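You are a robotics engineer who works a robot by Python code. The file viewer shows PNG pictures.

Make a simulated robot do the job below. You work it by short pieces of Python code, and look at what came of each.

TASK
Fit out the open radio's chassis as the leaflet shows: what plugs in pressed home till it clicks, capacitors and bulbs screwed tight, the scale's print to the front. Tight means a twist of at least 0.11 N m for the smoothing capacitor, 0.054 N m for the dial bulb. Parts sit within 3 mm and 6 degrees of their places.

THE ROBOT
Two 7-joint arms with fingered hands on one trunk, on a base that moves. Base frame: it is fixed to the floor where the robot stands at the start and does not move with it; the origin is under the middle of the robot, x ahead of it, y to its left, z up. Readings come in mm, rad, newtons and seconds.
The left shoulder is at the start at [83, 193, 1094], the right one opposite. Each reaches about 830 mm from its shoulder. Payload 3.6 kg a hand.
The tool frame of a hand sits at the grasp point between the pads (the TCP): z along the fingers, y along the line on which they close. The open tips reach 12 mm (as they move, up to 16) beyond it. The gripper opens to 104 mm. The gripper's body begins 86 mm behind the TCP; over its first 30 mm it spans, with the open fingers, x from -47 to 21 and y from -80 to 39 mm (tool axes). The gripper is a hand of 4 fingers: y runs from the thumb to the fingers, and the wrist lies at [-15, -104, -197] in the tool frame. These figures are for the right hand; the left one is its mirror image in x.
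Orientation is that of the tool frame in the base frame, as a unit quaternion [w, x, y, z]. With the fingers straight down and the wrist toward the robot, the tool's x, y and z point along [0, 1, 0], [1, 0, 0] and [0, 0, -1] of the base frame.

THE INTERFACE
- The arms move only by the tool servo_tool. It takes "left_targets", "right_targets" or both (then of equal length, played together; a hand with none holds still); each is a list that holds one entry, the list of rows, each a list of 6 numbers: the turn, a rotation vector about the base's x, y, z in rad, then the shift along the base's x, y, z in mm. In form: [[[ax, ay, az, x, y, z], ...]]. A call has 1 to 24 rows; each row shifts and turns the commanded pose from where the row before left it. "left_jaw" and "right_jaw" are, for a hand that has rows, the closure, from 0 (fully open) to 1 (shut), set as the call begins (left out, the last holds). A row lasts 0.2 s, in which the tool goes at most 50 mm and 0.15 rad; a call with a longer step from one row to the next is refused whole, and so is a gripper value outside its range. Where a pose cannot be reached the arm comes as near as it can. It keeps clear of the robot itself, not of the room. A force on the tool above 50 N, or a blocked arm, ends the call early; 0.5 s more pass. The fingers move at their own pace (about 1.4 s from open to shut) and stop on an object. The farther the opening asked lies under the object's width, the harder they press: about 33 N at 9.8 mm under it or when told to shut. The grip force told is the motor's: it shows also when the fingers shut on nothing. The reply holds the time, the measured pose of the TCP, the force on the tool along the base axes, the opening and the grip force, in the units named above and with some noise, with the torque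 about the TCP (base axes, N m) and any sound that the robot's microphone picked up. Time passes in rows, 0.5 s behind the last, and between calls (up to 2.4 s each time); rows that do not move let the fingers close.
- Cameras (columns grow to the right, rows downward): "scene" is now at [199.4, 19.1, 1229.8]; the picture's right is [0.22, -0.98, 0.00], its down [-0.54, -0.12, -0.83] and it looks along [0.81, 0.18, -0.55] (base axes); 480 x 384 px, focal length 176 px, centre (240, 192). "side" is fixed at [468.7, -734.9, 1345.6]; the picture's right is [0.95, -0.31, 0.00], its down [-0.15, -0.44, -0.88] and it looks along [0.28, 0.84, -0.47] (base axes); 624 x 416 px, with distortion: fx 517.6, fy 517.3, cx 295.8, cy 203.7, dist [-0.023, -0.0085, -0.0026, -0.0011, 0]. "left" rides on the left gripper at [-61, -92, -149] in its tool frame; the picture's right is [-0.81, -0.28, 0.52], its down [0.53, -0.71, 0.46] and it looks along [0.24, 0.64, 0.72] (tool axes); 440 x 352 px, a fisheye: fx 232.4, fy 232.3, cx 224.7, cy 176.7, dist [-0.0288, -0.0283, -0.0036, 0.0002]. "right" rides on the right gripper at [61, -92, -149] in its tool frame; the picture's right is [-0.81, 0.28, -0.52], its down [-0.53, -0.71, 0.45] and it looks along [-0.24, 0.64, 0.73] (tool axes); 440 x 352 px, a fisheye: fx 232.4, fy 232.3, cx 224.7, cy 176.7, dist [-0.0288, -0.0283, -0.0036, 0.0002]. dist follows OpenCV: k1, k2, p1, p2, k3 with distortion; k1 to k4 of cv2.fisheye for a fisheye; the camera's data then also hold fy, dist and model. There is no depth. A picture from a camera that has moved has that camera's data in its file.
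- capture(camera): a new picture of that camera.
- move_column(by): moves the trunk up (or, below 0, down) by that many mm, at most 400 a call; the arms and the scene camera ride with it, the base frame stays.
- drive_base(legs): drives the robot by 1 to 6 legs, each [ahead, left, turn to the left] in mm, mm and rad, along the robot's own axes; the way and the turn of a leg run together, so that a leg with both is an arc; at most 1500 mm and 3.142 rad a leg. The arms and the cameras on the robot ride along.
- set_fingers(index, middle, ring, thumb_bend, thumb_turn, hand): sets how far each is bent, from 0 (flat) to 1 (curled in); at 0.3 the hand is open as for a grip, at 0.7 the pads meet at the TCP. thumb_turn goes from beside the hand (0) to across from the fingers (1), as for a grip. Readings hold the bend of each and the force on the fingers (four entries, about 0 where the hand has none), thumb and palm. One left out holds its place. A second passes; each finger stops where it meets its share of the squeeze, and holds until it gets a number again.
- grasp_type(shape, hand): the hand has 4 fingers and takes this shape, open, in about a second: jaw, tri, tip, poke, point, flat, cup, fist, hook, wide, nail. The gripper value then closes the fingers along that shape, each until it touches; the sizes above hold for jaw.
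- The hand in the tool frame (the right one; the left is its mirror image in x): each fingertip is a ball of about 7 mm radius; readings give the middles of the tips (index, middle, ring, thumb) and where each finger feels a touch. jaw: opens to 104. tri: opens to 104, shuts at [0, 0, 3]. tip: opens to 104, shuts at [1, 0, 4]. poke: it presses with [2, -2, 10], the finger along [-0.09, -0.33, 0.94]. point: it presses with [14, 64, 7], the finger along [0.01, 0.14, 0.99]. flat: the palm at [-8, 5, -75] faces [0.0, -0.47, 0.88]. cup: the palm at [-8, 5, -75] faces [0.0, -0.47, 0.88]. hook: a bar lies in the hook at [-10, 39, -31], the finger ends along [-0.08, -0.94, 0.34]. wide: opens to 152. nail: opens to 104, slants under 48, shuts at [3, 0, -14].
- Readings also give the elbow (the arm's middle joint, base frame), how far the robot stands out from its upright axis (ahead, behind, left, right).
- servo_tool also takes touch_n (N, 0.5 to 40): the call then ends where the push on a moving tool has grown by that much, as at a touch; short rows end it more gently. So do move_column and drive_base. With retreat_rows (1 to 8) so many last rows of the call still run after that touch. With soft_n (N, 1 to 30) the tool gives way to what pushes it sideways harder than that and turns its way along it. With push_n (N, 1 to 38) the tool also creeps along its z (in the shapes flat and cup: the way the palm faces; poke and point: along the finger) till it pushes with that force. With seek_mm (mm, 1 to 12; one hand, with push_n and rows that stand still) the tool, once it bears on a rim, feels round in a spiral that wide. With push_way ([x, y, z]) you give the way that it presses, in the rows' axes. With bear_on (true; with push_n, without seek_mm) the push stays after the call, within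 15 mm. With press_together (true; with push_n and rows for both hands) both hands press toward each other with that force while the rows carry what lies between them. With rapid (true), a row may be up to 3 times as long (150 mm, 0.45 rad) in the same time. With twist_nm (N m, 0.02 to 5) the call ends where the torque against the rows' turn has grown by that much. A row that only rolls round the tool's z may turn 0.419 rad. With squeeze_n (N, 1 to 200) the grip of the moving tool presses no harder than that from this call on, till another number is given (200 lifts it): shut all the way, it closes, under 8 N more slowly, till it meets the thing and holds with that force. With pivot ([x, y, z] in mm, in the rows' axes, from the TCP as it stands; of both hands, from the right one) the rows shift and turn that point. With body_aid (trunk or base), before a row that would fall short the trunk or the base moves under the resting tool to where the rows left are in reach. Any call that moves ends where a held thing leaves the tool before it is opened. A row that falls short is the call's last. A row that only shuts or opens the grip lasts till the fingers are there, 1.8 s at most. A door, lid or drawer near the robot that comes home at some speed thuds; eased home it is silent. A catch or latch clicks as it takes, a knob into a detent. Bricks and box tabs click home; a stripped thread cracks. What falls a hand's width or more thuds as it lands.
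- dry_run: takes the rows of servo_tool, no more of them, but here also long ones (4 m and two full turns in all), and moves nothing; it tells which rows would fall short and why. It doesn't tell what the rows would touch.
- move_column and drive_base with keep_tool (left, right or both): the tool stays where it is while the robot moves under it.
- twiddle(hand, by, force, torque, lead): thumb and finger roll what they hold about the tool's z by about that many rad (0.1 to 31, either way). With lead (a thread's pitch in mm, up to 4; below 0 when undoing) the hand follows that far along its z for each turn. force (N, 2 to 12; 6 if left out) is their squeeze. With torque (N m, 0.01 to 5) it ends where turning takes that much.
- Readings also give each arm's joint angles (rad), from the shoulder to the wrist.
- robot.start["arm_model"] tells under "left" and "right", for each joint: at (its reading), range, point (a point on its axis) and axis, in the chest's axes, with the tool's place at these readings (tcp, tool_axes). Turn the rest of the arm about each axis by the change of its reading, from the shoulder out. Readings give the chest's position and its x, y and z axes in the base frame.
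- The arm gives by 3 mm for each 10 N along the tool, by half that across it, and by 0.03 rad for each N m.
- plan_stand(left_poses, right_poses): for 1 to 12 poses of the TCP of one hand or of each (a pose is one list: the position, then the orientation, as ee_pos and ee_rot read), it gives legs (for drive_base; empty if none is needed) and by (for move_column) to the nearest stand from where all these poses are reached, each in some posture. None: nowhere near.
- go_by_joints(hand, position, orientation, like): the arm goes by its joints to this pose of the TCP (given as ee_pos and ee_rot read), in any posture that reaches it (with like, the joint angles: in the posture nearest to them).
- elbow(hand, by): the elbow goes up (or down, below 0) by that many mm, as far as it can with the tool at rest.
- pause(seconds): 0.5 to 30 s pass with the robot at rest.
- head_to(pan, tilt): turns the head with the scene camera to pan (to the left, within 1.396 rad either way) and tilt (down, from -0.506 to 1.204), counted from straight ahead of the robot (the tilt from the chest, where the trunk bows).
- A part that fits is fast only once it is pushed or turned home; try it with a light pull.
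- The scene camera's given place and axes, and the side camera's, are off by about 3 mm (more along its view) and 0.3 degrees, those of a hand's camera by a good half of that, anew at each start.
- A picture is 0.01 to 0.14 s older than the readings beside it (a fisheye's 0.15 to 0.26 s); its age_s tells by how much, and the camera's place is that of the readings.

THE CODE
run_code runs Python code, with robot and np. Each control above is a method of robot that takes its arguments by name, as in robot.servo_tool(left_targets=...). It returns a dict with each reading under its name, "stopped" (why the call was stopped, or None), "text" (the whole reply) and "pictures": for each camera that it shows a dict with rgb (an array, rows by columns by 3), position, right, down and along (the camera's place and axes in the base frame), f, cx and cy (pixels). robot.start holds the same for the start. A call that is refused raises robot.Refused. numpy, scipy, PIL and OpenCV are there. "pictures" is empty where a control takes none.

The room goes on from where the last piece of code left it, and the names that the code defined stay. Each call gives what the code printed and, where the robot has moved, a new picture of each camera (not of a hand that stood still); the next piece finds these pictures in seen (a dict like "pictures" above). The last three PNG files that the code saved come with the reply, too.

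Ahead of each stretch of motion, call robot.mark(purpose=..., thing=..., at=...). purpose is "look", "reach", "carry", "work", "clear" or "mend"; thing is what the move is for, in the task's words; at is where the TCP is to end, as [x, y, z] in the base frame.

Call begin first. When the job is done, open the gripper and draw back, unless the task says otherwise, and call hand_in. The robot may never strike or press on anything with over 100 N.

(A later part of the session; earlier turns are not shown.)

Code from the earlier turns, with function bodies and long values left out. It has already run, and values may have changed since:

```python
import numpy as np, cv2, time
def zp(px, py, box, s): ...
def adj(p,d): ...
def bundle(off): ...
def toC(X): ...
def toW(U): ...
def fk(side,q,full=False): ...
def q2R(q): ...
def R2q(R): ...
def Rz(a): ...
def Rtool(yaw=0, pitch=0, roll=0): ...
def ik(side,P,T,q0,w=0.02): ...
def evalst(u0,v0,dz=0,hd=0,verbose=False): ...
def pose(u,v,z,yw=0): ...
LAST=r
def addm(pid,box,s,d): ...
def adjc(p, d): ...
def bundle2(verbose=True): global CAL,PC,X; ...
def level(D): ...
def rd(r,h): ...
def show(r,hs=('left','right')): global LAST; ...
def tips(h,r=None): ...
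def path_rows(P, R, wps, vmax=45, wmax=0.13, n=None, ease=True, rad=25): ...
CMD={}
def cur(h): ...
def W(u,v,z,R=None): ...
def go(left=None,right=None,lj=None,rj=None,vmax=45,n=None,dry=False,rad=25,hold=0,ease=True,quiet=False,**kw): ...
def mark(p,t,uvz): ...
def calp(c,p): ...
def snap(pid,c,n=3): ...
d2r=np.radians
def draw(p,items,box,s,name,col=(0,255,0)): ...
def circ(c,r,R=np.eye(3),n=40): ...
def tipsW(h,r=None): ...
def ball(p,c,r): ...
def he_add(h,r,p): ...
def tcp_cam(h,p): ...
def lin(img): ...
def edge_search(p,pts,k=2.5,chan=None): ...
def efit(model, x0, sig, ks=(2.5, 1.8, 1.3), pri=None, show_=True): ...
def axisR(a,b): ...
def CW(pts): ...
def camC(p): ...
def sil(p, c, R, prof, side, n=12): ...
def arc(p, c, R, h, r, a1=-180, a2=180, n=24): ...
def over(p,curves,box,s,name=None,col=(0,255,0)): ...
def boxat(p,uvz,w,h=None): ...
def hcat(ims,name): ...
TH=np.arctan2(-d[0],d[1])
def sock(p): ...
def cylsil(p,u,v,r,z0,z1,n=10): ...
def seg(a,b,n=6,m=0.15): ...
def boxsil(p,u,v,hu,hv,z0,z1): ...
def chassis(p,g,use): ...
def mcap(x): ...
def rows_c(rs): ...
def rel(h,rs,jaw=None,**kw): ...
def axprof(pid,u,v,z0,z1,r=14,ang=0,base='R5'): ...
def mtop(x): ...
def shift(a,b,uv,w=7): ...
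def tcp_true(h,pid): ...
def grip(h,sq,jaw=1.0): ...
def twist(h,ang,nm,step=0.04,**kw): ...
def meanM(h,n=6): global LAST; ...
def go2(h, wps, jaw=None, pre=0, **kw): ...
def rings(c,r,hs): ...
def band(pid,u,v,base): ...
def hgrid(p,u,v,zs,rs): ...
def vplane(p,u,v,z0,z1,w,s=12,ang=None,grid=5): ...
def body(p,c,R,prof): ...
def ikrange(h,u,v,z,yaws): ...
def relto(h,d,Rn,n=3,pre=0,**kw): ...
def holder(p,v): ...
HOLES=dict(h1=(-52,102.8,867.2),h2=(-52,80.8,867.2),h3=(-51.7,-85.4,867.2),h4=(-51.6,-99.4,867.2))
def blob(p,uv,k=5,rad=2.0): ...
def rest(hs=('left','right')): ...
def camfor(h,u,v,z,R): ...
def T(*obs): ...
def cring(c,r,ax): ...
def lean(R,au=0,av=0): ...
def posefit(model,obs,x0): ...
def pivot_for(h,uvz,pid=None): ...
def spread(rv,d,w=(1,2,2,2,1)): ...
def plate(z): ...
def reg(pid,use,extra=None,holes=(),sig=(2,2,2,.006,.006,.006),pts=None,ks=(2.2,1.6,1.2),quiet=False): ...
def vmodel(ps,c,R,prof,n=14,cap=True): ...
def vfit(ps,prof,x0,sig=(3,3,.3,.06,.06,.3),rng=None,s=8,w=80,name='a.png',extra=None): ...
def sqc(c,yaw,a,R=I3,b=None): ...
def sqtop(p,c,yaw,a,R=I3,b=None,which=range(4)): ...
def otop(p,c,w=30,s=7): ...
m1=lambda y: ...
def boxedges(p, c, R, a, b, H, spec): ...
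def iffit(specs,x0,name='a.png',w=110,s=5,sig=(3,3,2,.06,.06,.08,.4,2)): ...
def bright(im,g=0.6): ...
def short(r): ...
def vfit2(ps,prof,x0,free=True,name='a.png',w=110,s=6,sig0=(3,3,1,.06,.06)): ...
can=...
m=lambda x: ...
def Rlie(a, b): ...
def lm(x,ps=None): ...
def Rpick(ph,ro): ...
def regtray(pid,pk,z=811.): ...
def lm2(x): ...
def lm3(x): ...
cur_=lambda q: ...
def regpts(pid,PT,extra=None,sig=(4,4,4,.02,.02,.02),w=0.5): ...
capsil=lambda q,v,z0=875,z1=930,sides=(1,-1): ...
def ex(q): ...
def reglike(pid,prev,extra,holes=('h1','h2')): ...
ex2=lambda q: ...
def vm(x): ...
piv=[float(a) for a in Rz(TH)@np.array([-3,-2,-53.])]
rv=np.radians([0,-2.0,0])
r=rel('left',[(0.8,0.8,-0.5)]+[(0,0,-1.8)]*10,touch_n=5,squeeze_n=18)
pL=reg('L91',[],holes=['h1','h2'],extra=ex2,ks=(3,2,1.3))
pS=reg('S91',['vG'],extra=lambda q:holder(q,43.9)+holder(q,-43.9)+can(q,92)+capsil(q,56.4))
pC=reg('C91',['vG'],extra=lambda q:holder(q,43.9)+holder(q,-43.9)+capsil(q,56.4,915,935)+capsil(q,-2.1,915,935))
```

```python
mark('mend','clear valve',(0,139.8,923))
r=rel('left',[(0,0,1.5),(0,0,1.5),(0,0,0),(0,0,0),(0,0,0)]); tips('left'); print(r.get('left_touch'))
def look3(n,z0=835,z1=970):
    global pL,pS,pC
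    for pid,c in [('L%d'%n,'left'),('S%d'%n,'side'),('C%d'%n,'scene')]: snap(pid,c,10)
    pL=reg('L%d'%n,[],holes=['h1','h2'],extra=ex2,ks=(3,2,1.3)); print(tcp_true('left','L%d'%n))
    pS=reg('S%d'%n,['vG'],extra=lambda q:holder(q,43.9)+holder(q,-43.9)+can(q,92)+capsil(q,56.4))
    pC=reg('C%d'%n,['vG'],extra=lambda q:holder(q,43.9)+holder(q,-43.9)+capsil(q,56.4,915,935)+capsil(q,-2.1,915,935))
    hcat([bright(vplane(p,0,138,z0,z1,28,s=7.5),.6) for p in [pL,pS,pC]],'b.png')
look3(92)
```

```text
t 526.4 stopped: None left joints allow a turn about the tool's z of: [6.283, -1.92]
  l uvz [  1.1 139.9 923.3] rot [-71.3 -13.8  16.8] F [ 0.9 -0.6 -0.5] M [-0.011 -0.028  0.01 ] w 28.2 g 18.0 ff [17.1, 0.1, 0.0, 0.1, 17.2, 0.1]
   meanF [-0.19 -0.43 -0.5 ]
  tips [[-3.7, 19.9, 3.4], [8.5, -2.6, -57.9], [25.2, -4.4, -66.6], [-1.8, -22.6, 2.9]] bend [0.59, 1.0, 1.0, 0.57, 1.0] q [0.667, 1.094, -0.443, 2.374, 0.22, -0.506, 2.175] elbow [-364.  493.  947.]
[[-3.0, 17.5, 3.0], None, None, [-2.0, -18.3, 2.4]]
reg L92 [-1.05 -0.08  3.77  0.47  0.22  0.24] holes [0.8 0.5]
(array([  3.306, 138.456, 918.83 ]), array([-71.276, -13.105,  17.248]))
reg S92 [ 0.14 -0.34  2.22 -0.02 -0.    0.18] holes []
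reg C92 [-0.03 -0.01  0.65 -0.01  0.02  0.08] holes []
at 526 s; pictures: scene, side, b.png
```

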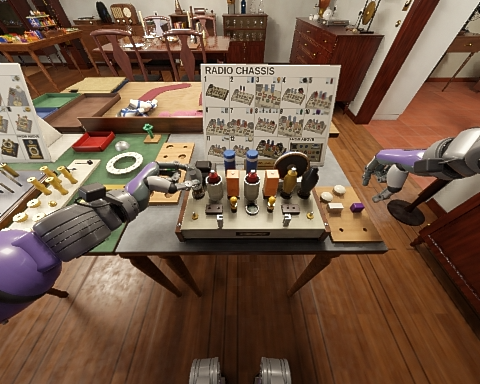

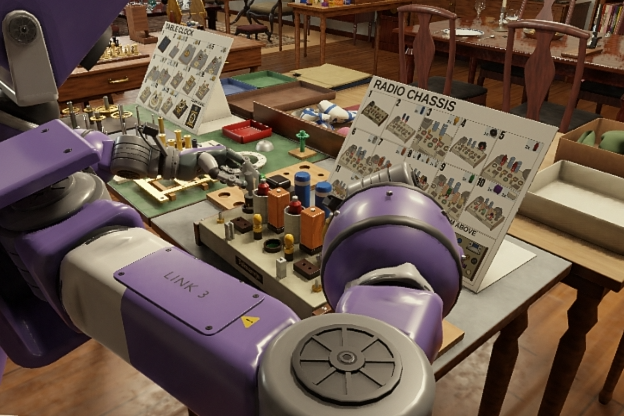

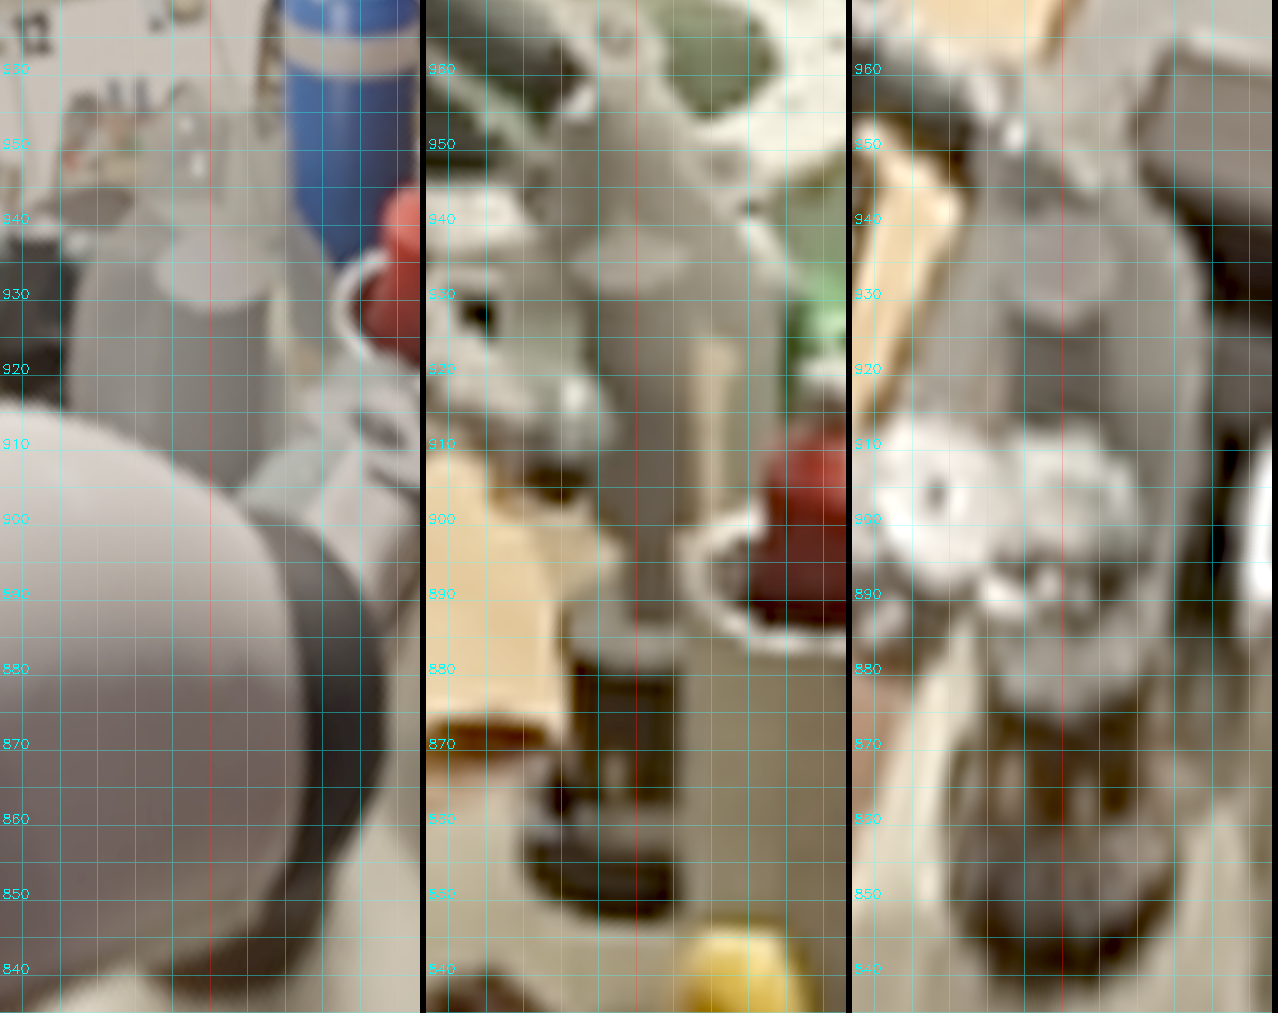

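```python
rv=np.radians([-0.8,4.6,0])
piv=[float(a) for a in Rz(TH)@np.array([-0.5,-3,0.])]
r=rel('left',[tuple(rv/2)+(-0.2,0,0),tuple(rv/2)+(-0.2,0,-0.5),(0,0,0),(0,0,0),(0,0,0)],pivot=piv); tips('left')
look3(93)
```

```text
t 527.6 stopped: None left joints allow a turn about the tool's z of: [6.283, -1.92]
  l uvz [  0.6 140.9 920.6] rot [-71.3  -9.8  19.9] F [-0.   0.2 -0.1] M [ 0.006 -0.013  0.02 ] w 28.4 g 18.2 ff [16.3, 0.0, 0.1, 0.0, 16.4, 0.1]
   meanF [-0.23  0.01 -0.66]
  tips [[-3.7, 19.9, 3.4], [8.5, -2.6, -57.9], [25.2, -4.4, -66.6], [-5.4, -23.2, 2.9]] bend [0.59, 1.0, 1.0, 0.57, 0.99] q [0.73, 1.129, -0.482, 2.381, 0.33, -0.55, 2.178] elbow [-355.  498.  958.]
reg L93 [-1.19 -0.91  5.46  0.72  0.15  0.27] holes [0.8 0.4]
(array([  2.811, 138.633, 918.097]), array([-71.147,  -9.004,  20.171]))
reg S93 [ 0.2  -0.39  1.22 -0.02  0.    0.22] holes []
reg C93 [-0.08 -0.03  0.96 -0.02  0.01  0.02] holes []
at 528 s; pictures: scene, left, side, b.png
```

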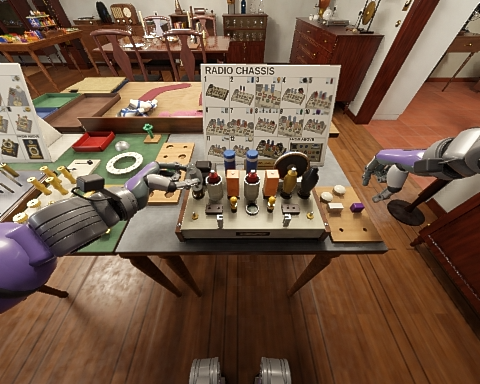

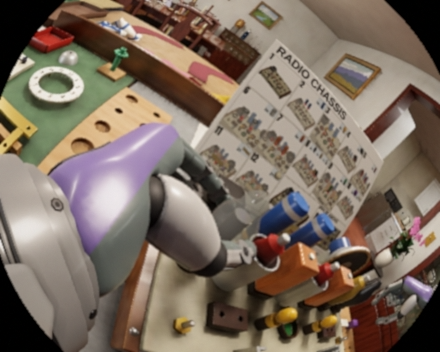

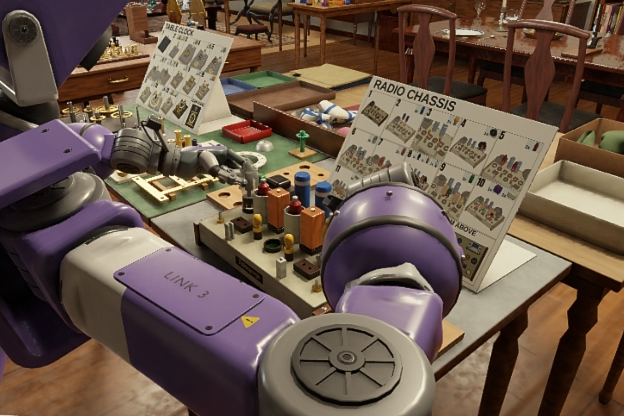

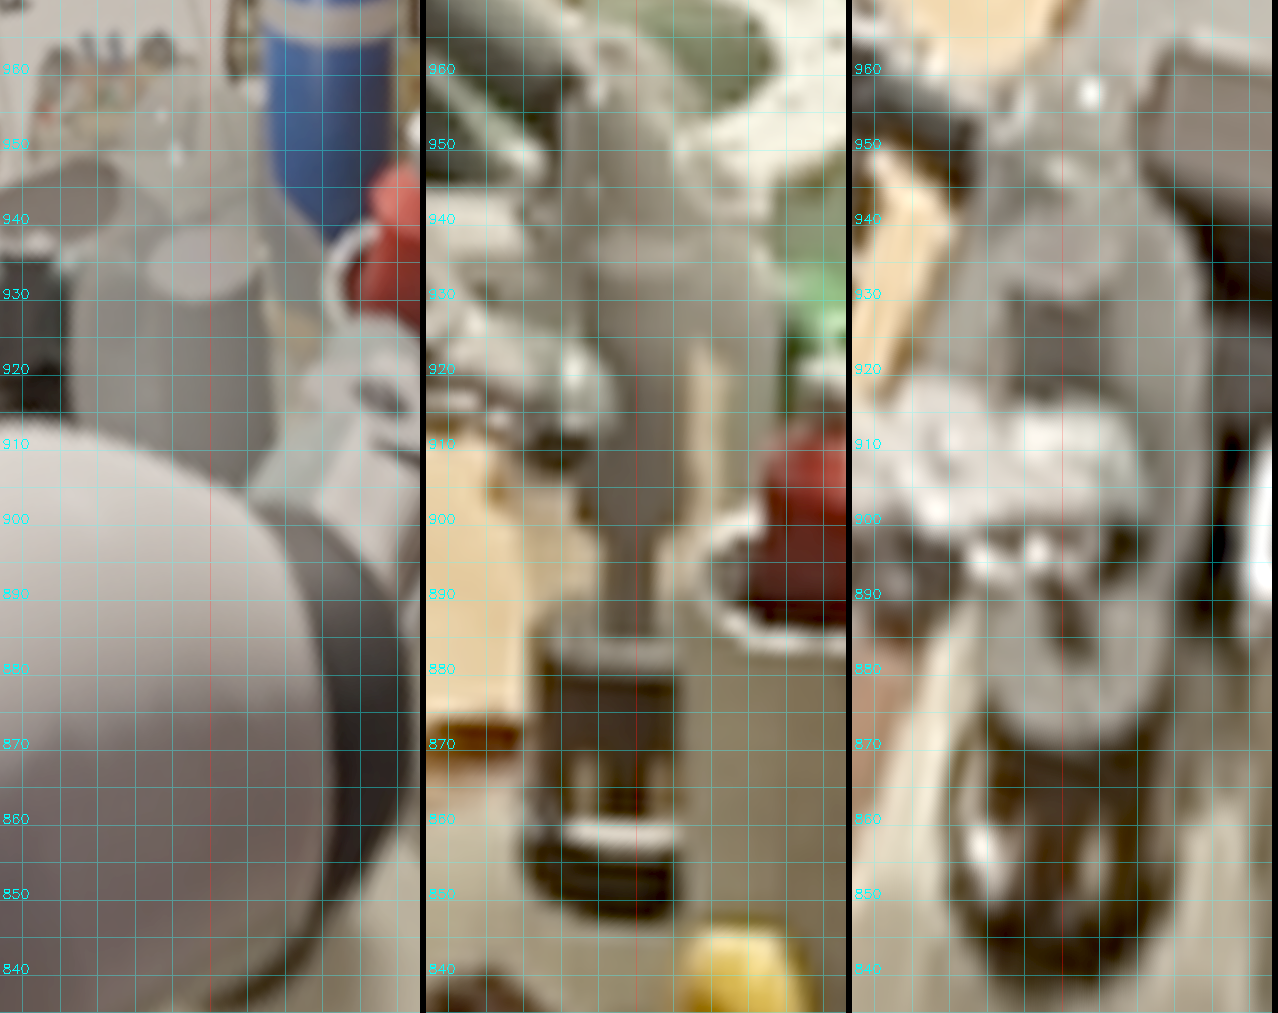

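```python
rv=np.radians([2.8,-4.4,0])
piv=[float(a) for a in Rz(TH)@np.array([-0.5,-3,3.])]
r=rel('left',[tuple(rv/2)+(0,0.2,-0.5),tuple(rv/2)+(0,0.2,-0.5),(0,0,0),(0,0,0),(0,0,0)],pivot=piv); tips('left'); print(r.get('left_touch'))
look3(94)
```

```text
t 528.7 stopped: None left joints allow a turn about the tool's z of: [6.283, -1.92]
  l uvz [  1.2 141.1 920.4] rot [-69.5 -13.8  16.9] F [ 0.1  0.2 -1. ] M [0.039 0.017 0.02 ] w 28.4 g 17.7 ff [16.5, 0.0, 0.0, 0.0, 16.5, 0.1]
   meanF [-0.11 -0.   -0.56]
  tips [[-3.7, 19.9, 3.4], [8.5, -2.6, -57.9], [25.2, -4.4, -66.6], [-4.3, -22.4, 3.2]] bend [0.59, 1.0, 1.0, 0.57, 0.99] q [0.691, 1.105, -0.461, 2.382, 0.239, -0.538, 2.152] elbow [-358.  492.  950.]
[[-2.6, 17.9, 2.6], None, None, [-3.4, -18.0, 1.8]]
reg L94 [-2.04 -0.45  5.13  0.75  0.22  0.28] holes [0.7 0.7]
(array([  3.53 , 139.181, 917.217]), array([-69.437, -12.832,  17.339]))
reg S94 [ 0.16 -0.32  1.6  -0.02 -0.    0.2 ] holes []
reg C94 [-0.09 -0.09  0.71 -0.02  0.01  0.03] holes []
at 529 s; pictures: scene, left, side, b.png
```

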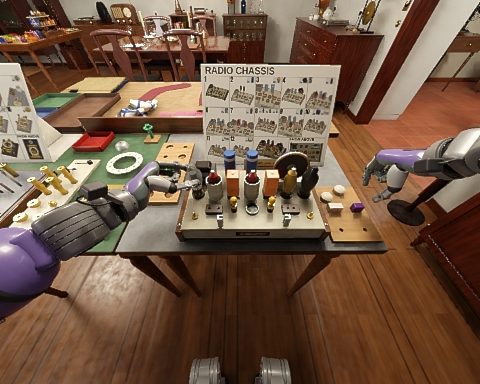

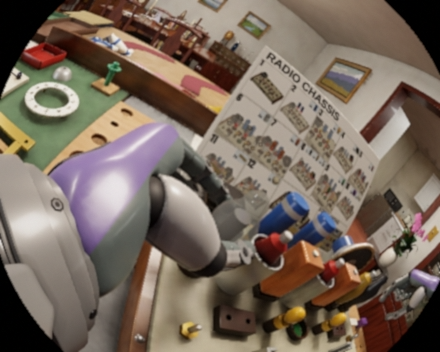

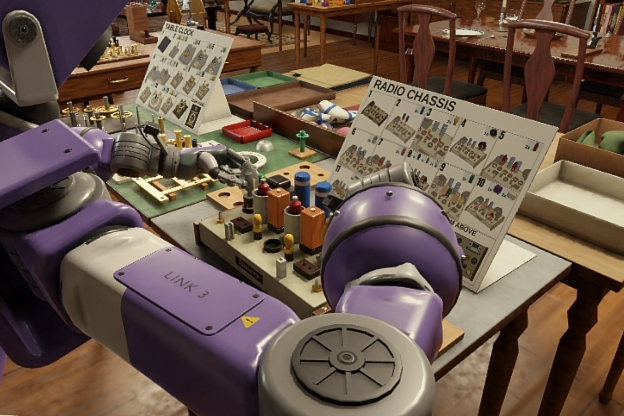

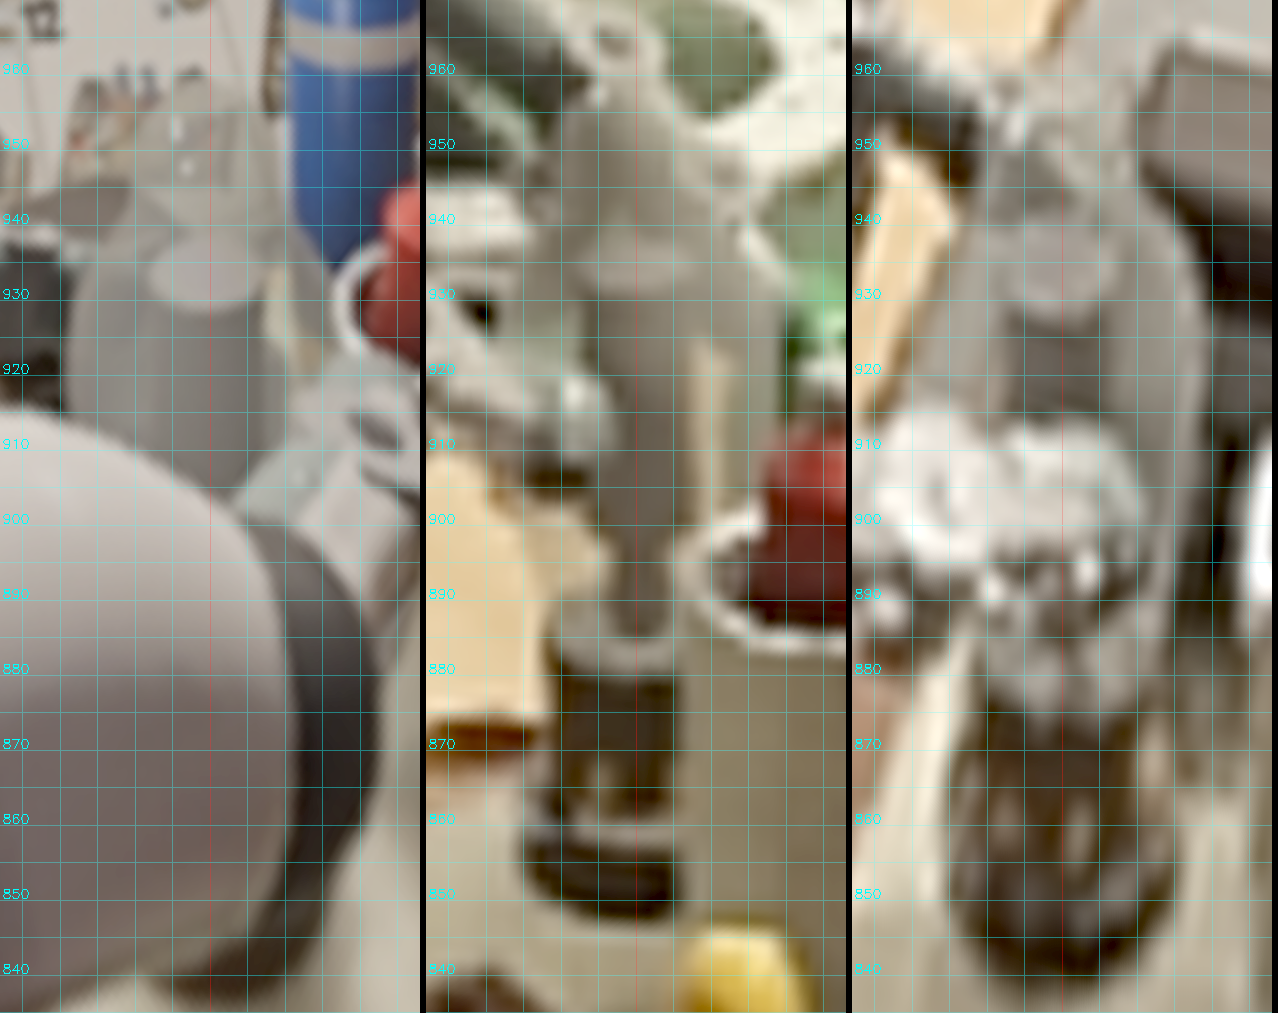

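```python
mark('work','clear valve',(-0.6,140.3,908))
r=rel('left',[(-1.8,-0.8,0)]+[(0,0,-1.5)]*11,touch_n=2.5); tips('left'); print(r.get('left_touch'))
```

```text
t 531.3 stopped: stopped in row 10 (left hand): the force on the tool changed by as much as was asked; the commanded pose now lies on the row's line, as far along as the tool got left joints allow a turn about the tool's z of: [6.283, -1.92] | stopped in row 10 (left hand): the force on the tool changed by as much as was asked; the commanded pose now lies on the row's line, as far along as the tool got
  l uvz [ -1.3 138.7 910.7] rot [-69.5 -13.8  16.9] F [0.4 1.6 0.6] M [ 0.037 -0.015  0.03 ] w 28.8 g 18.1 ff [17.1, 0.0, 0.0, 0.0, 16.4, 0.0]
  tips [[-3.7, 19.9, 3.4], [8.5, -2.6, -57.9], [25.2, -4.4, -66.6], [-3.2, -23.1, 3.6]] bend [0.59, 1.0, 1.0, 0.57, 0.99] q [0.654, 1.086, -0.454, 2.37, 0.208, -0.52, 2.147] elbow [-365.  492.  943.]
[[-3.6, 16.6, 2.8], None, None, [-3.1, -18.3, 3.3]]
at 531 s; pictures: scene, left, side
```

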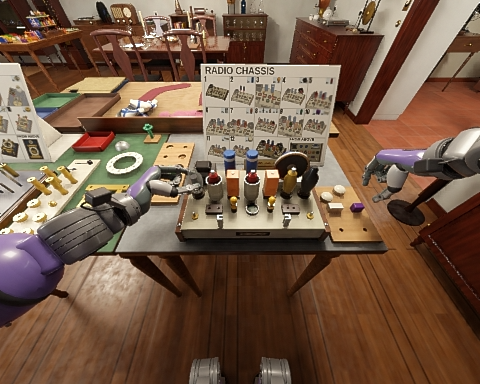

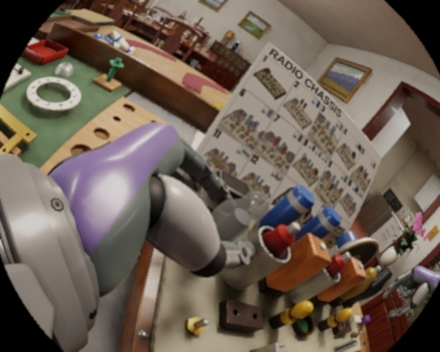

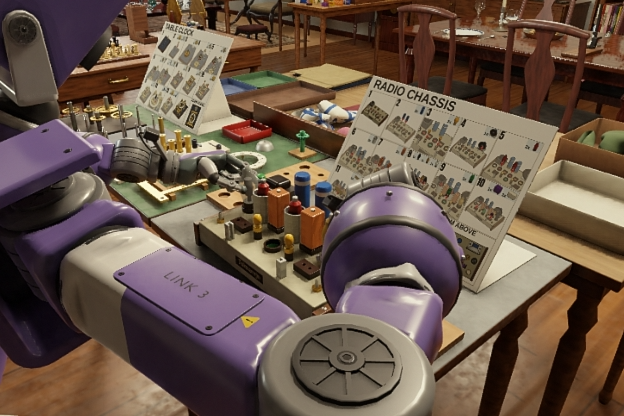

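```python
r=rel('left',[(0,0.3,-1.2)]*2+[(0,0,-1.2)]*5,touch_n=7); tips('left'); print(r.get('left_touch'))
```

```text
t 533.2 stopped: stopped in row 7 (left hand): the force on the tool changed by as much as was asked; the commanded pose now lies on the row's line, as far along as the tool got left joints allow a turn about the tool's z of: [6.283, -1.92] | heard: snap | stopped in row 7 (left hand): the force on the tool changed by as much as was asked; the commanded pose now lies on the row's line, as far along as the tool got
  l uvz [ -0.4 140.  908.6] rot [-69.7 -13.8  16.7] F [ 2.1 -1.2  3.5] M [-0.022  0.052 -0.03 ] w 28.1 g 17.8 ff [18.1, 0.0, 0.0, 0.0, 16.0, 0.1]
  tips [[-2.8, 21.2, 4.0], [8.5, -2.6, -57.9], [25.2, -4.4, -66.6], [-4.0, -22.5, 3.1]] bend [0.59, 1.0, 1.0, 0.58, 0.99] q [0.648, 1.077, -0.452, 2.363, 0.199, -0.51, 2.14] elbow [-368.  490.  942.]
[[-3.3, 17.1, 3.3], None, None, [-4.1, -17.6, 2.2]]
at 533 s; pictures: scene, side
```

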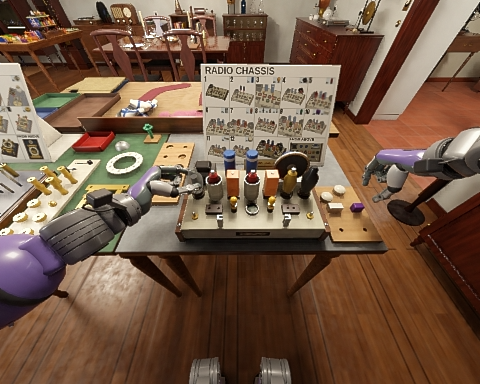

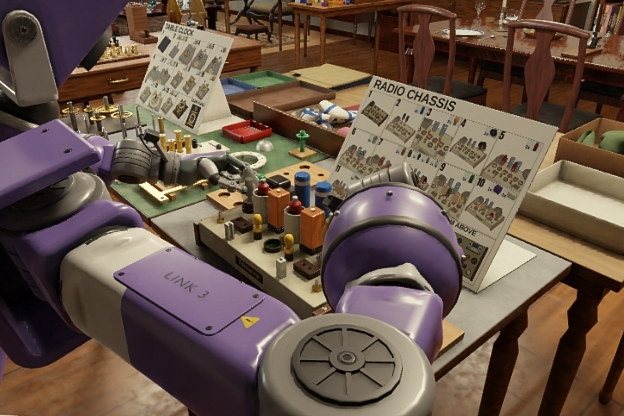

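```python
r=rel('left',[(0,0,1.8),(0,0,1.8),(0,0,0),(0,0,0),(0,0,0)]); tips('left')
P,R=rd(LAST,'left'); P=toC(P); Rc=Rz(-TH)@R; CMD.pop('left',None)
b=P-Rc[:,2]*50
wp=[W(*b),W(50,235,950,Rtool(d2r(-15),0,d2r(-30))),W(102.3,238,925,Rtool(d2r(-70))),W(102.3,238,892)]
d=go2('left',wp,rad=18,wmax=0.135,dry=True)
```

```text
t 534.2 stopped: None left joints allow a turn about the tool's z of: [6.283, -1.92]
  l uvz [ -0.7 140.4 910.7] rot [-69.3 -13.7  17. ] F [ 3.6 -3.3 -2.5] M [-0.011  0.026 -0.01 ] w 27.9 g 18.0 ff [18.0, 0.1, 0.0, 0.0, 15.8, 0.1]
   meanF [ 3.47 -2.98 -1.45]
  tips [[-2.8, 20.4, 5.9], [8.5, -2.6, -57.9], [25.2, -4.4, -66.6], [-3.2, -23.2, 3.2]] bend [0.59, 1.0, 1.0, 0.58, 1.0] q [0.653, 1.084, -0.452, 2.368, 0.211, -0.52, 2.142] elbow [-363.  491.  942.]
19 rows; ['every row is in reach', 'left fingertips at the last pose, as now bent (base frame): [[733.0, 258.0, 888.0], [726.0, 282.0, 951.0], [737.0, 296.0, 959.0], [704.0, 291.0, 890.0]]']
at 534 s; pictures: scene, side
```

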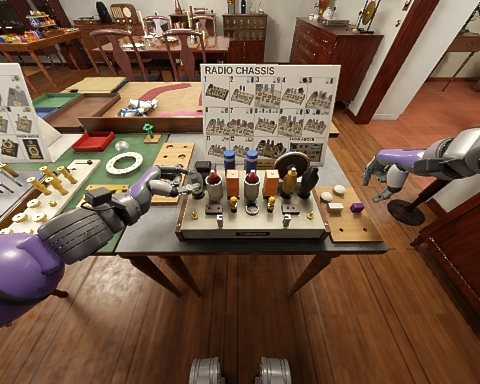

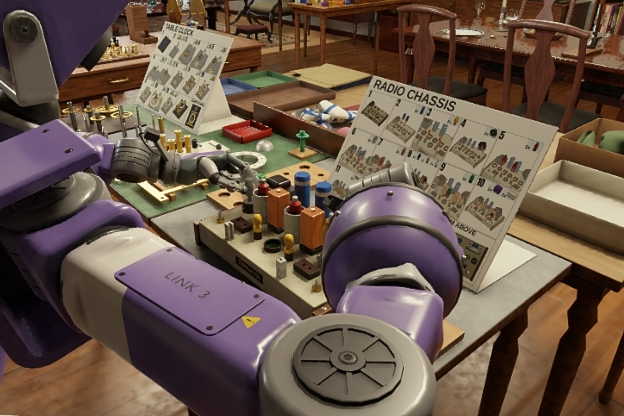

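```python
mark('clear','clear valve',b)
r=rel('left',[(0.8,-0.7,-0.5),(0,0,0),(0,0,0)],jaw=0.5)
mark('reach','green valve',(102.3,238,892))
CMD.pop('left',None)
r=go2('left',wp,rad=18,wmax=0.135,hold=3); tips('left')
for pid,c in [('L95','left'),('S95','side'),('C95','scene')]: snap(pid,c,5)
pS=reg('S95',['vG'],extra=lambda q:holder(q,43.9)+holder(q,-43.9)+can(q,92)+capsil(q,56.4)); pL=PC['L95']
print(tcp_true('left','L95'),toC(rd(LAST,'left')[0]))
hcat([bright(vplane(p,0,138,835,965,25,s=6),.7) for p in [pL,pS,PC['C95']]]+[bright(vplane(p,101.3,238.8,795,880,22,s=8),.8) for p in [pL,pS]],'a.png')
```

```text
t 535.3 stopped: None left joints allow a turn about the tool's z of: [6.283, -1.92]
  l uvz [ -1.4 140.4 910.2] rot [-69.6 -13.7  16.9] F [ 0.2 -1.2 -0.7] M [0.03  0.021 0.01 ] w 47.8 g 0.0 ff [0.1, 0.1, 0.0, 0.0, 0.0, 0.0]
   meanF [ 0.48 -0.33 -0.55]
t 539.9 stopped: None left joints allow a turn about the tool's z of: [1.047, -4.014]
  l uvz [102.  237.2 892.4] rot [  0.   -0.3 -70.2] F [0.7 0.2 0.6] M [ 0.006 -0.013  0.   ] w 52.4 g 0.2 ff [0.1, 0.0, 0.0, 0.0, 0.0, 0.0]
  tips [[0.4, 32.3, 4.1], [8.0, -3.7, -46.7], [24.8, -7.1, -55.3], [0.3, -33.8, 3.0]] bend [0.5, 0.93, 0.95, 0.5, 1.0] q [1.712, 0.803, -0.871, 1.384, 1.646, -1.4, -0.771] elbow [-184.  432. 1013.]
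reg S95 [ 0.17 -0.23  1.77 -0.02 -0.    0.13] holes []
(array([102.154, 236.802, 892.947]), array([  0.01 ,  -0.214, -70.104])) [102.006 237.219 892.4  ]
at 540 s; pictures: scene, left, side, a.png
```

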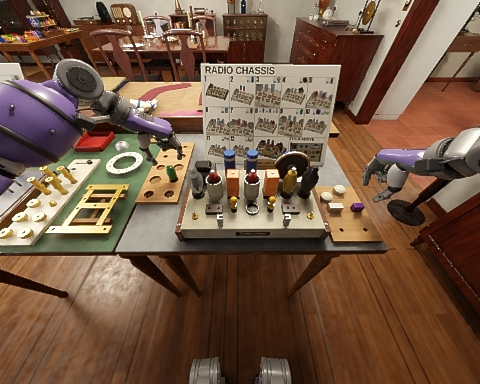

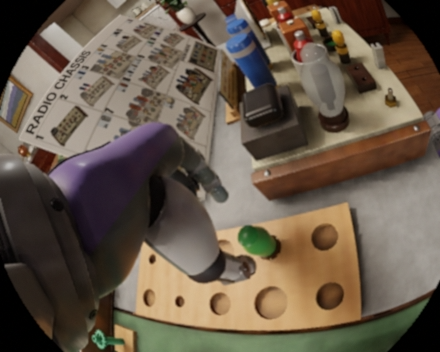

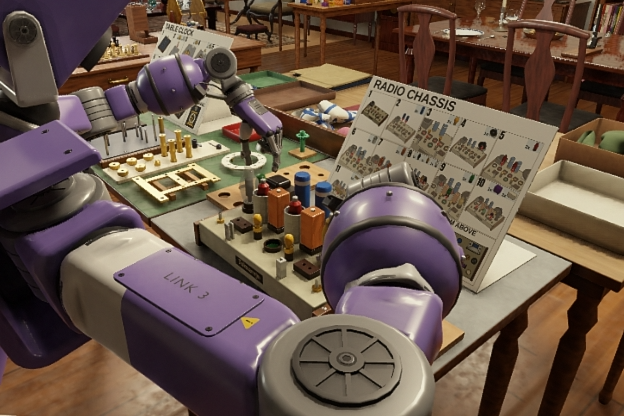

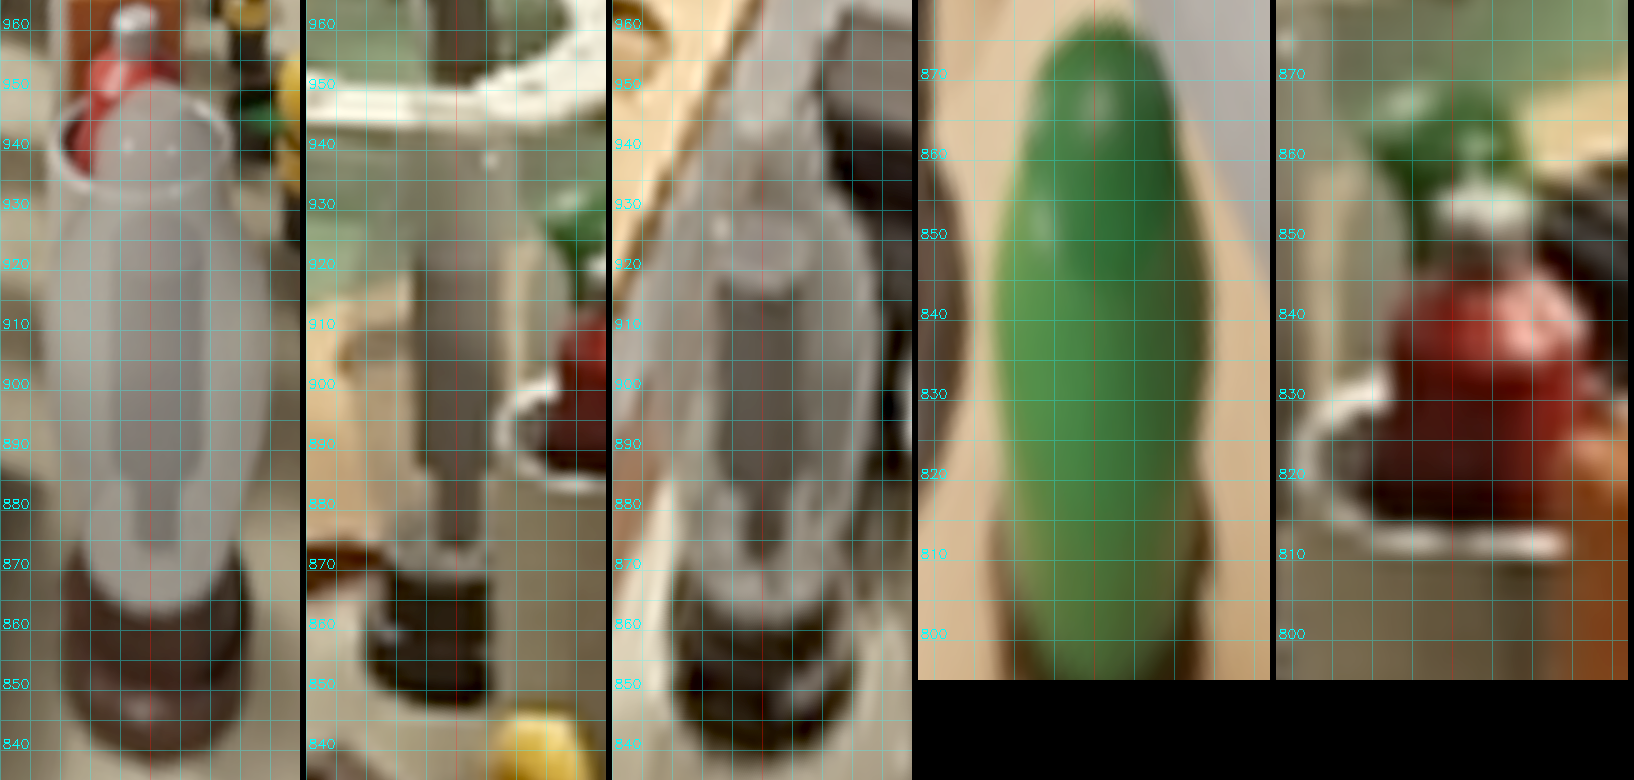

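```python
CMD.pop('left',None)
r=rel('left',[(-0.6,-0.3,-8),(0,0,-15),(0,0,-9),(0,0,-4)],jaw=0.64)
if not short(r): r=grip('left',15)
```

```text
t 541.2 stopped: None left joints allow a turn about the tool's z of: [1.222, -4.014]
  l uvz [101.7 237.5 857.2] rot [  0.   -0.3 -70.2] F [-0.   0.4 -0.7] M [-0.006  0.013  0.   ] w 34.6 g 0.0 ff [0.1, 0.0, 0.0, 0.0, 0.1, 0.1]
t 542.7 stopped: None left joints allow a turn about the tool's z of: [1.222, -4.014]
  l uvz [101.6 237.6 857.1] rot [  0.   -0.3 -70.2] F [ 0.6 -0.2  1.4] M [-0.004 -0.009  0.01 ] w 24.1 g 15.5 ff [12.0, 0.1, 0.0, 0.0, 12.1, 0.0]
  tips [[0.7, 18.1, 2.4], [9.6, -2.9, -51.9], [25.4, -7.6, -59.8], [-1.4, -16.0, 2.0]] bend [0.62, 0.96, 0.98, 0.62, 1.0] q [1.641, 0.799, -0.874, 1.381, 1.625, -1.342, -0.81] elbow [-193.  430. 1000.]
  touch [[-0.3, 14.0, 3.7], None, None, [-0.7, -10.7, 2.9]] meanF [-0.02  0.12  0.04]
at 543 s; pictures: scene, left, side
```

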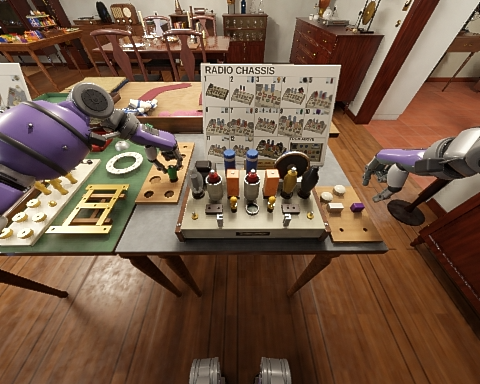

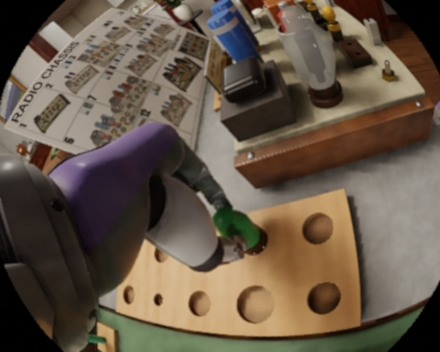

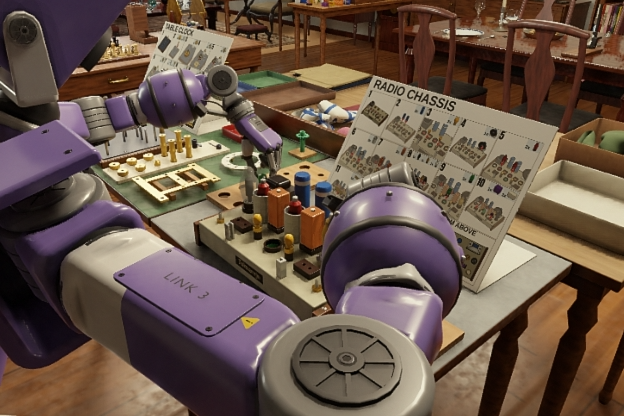

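```python
mark('carry','green valve',(-50,1.5,930))
r=rel('left',[(0,0,1.5),(0,0,2),(0,0,0)]); tips('left')
if not short(r) and r['left_width']>19:
    P=toC(rd(LAST,'left')[0]); CMD.pop('left',None)
    wp=[W(P[0],P[1],915),W(-52,205,972,Rtool(d2r(-70))),W(-51,1.8,975),W(-50.2,1.6,928)]
    r=go2('left',wp,rad=18,vmax=40,dry=True)
    if not short(r):
        r=go2('left',wp,rad=18,vmax=40,hold=3); tips('left')
        for pid,c in [('L96','left'),('R96','right'),('S96','side'),('C96','scene')]: snap(pid,c,5)
        pL=reg('L96',[],holes=['h1','h2','h3','h4'],extra=lambda q:holder(q,-43.9)+holder(q,43.9)); pS=reg('S96',[],extra=lambda q:holder(q,43.9)+holder(q,-43.9)+can(q,92)+can(q,0)); pC=PC['C96']
        print(tcp_true('left','L96'))
        hcat([bright(vplane(p,-50,0,835,950,25,s=8),.7) for p in [pL,pS,pC]],'b.png')
```

```text
t 543.5 stopped: None left joints allow a turn about the tool's z of: [1.222, -4.014]
  l uvz [102.3 236.6 860.7] rot [  0.   -0.3 -70.2] F [ 0.5  0.2 -0.2] M [ 0.006 -0.013  0.01 ] w 23.9 g 14.7 ff [12.2, 0.0, 0.0, 0.0, 12.6, 0.1]
  tips [[0.7, 18.1, 2.4], [9.2, -3.1, -58.1], [24.9, -5.0, -66.5], [0.0, -16.3, 2.3]] bend [0.62, 1.0, 1.0, 0.62, 1.0] q [1.646, 0.799, -0.873, 1.382, 1.627, -1.349, -0.805] elbow [-189.  430. 1002.]
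14 rows; ['every row is in reach', 'left fingertips at the last pose, as now bent (base frame): [[680.0, -13.0, 925.0], [673.0, 9.0, 986.0], [683.0, 21.0, 994.0], [657.0, 12.0, 926.0]]']
t 547.0 stopped: None left joints allow a turn about the tool's z of: [3.142, -3.142]
  l uvz [-50.1   2.1 928.3] rot [  0.2  -0.  -70.2] F [ 0.9 -0.7 -0.3] M [-0.002  0.022  0.   ] w 23.9 g 14.1 ff [12.3, 0.0, 0.1, 0.1, 12.5, 0.1]
  tips [[0.7, 18.1, 2.4], [9.2, -3.0, -58.7], [24.9, -5.0, -66.5], [0.0, -16.3, 2.3]] bend [0.62, 1.0, 1.0, 0.63, 1.0] q [1.778, 0.543, -1.049, 2.079, 1.312, -1.368, 0.192] elbow [-135.  360. 1012.]
reg L96 [ 0.4  -0.7   1.48 -0.18  0.07  0.15] holes [0.2 0.1 0.3 0.2]
reg S96 [-0.08 -0.24  0.11 -0.02 -0.03  0.02] holes []
(array([-49.493,   0.616, 926.785]), array([ -0.047,  -0.113, -70.029]))
at 547 s; pictures: scene, left, side, b.png
```

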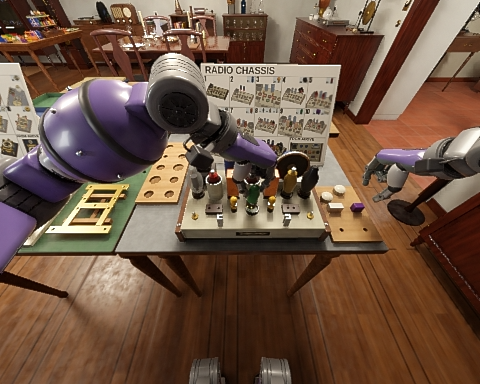

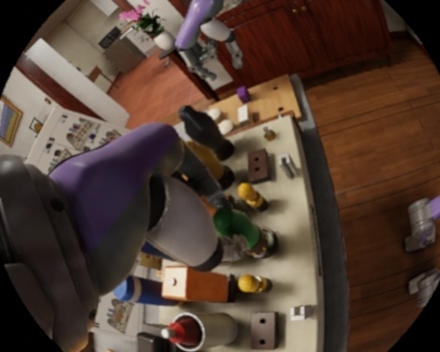

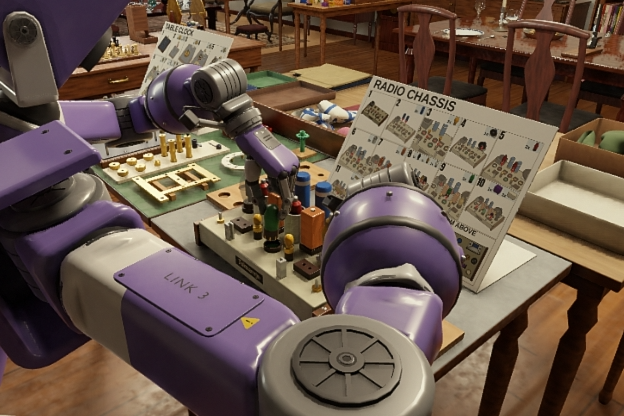

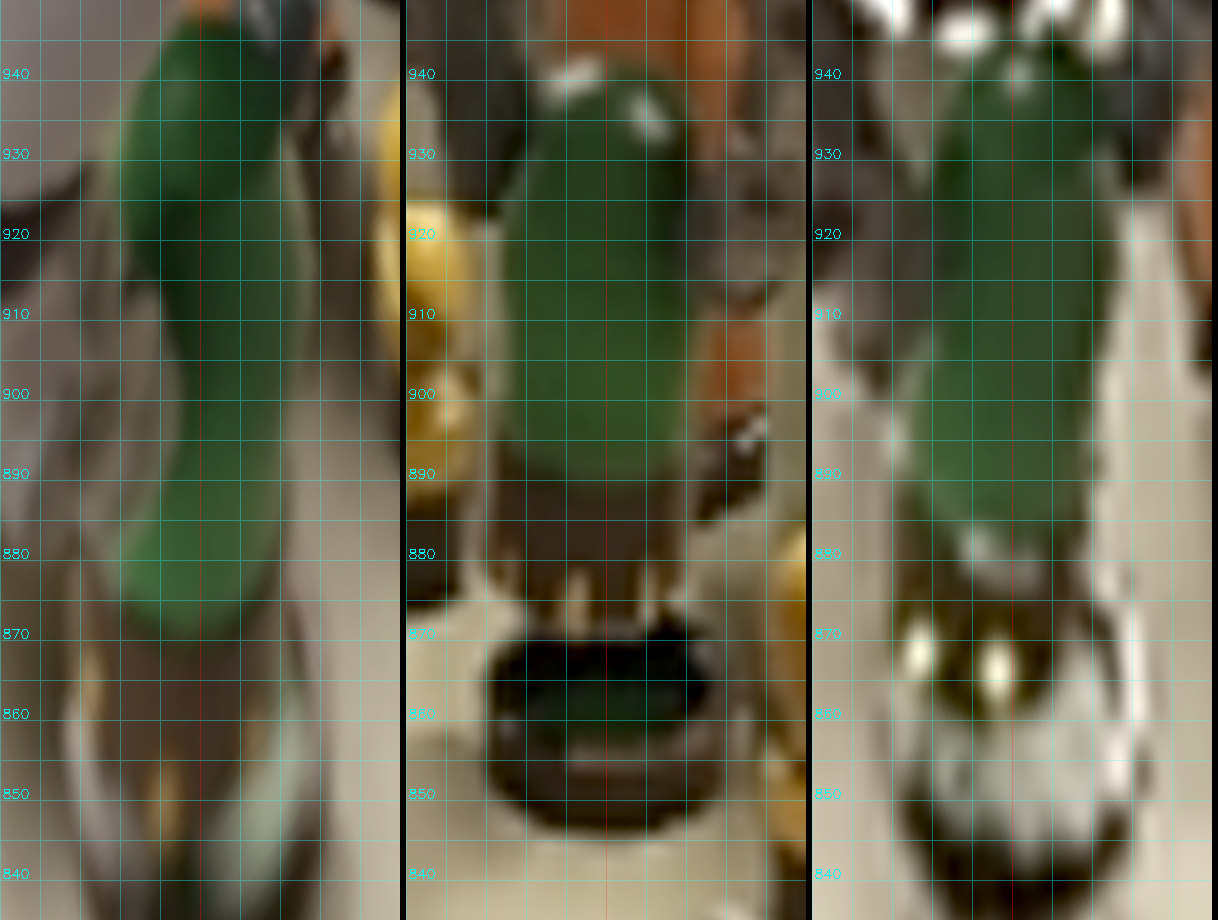

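```python
rv=np.radians([-4.3,0,0])
piv=[float(a) for a in Rz(TH)@np.array([0,-1,-3.])]
r=rel('left',[tuple(rv/2)+(0.25,0.15,-3),tuple(rv/2)+(0.25,0.15,-4),(0,0,-2),(0,0,0),(0,0,0)],pivot=piv); tips('left')
for pid,c in [('L97','left'),('S97','side'),('C97','scene')]: snap(pid,c,6)
pL=reg('L97',[],holes=['h1','h2','h3','h4'],extra=lambda q:holder(q,-43.9)+holder(q,43.9)); pS=reg('S97',[],extra=lambda q:holder(q,43.9)+holder(q,-43.9)+can(q,92)+can(q,0)); pC=PC['C97']
print(tcp_true('left','L97'))
hcat([bright(vplane(p,-50,0,830,940,25,s=8),.7) for p in [pL,pS,pC]],'b.png')
```

```text
t 548.1 stopped: None left joints allow a turn about the tool's z of: [3.142, -2.618]
  l uvz [-49.2   3.3 918.6] rot [ -3.2  -2.5 -70. ] F [ 0.6  0.6 -1.1] M [ 0.013  0.006 -0.05 ] w 23.9 g 15.0 ff [12.2, 0.0, 0.0, 0.1, 12.4, 0.1]
   meanF [-0.17 -0.01 -0.83]
  tips [[0.7, 18.1, 2.4], [9.2, -3.0, -58.7], [24.9, -5.0, -66.5], [0.0, -16.3, 2.3]] bend [0.62, 1.0, 1.0, 0.63, 1.0] q [1.724, 0.593, -1.047, 2.098, 1.306, -1.272, 0.161] elbow [-151.  373.  998.]
reg L97 [-0.47 -1.25  1.83 -0.15  0.03 -0.13] holes [0.3 0.3 0.6 0. ]
reg S97 [ 0.01 -0.3   0.09 -0.02 -0.04 -0.03] holes []
(array([-48.582,   1.467, 917.602]), array([ -3.341,  -2.55 , -70.051]))
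at 548 s; pictures: scene, left, side, b.png
```

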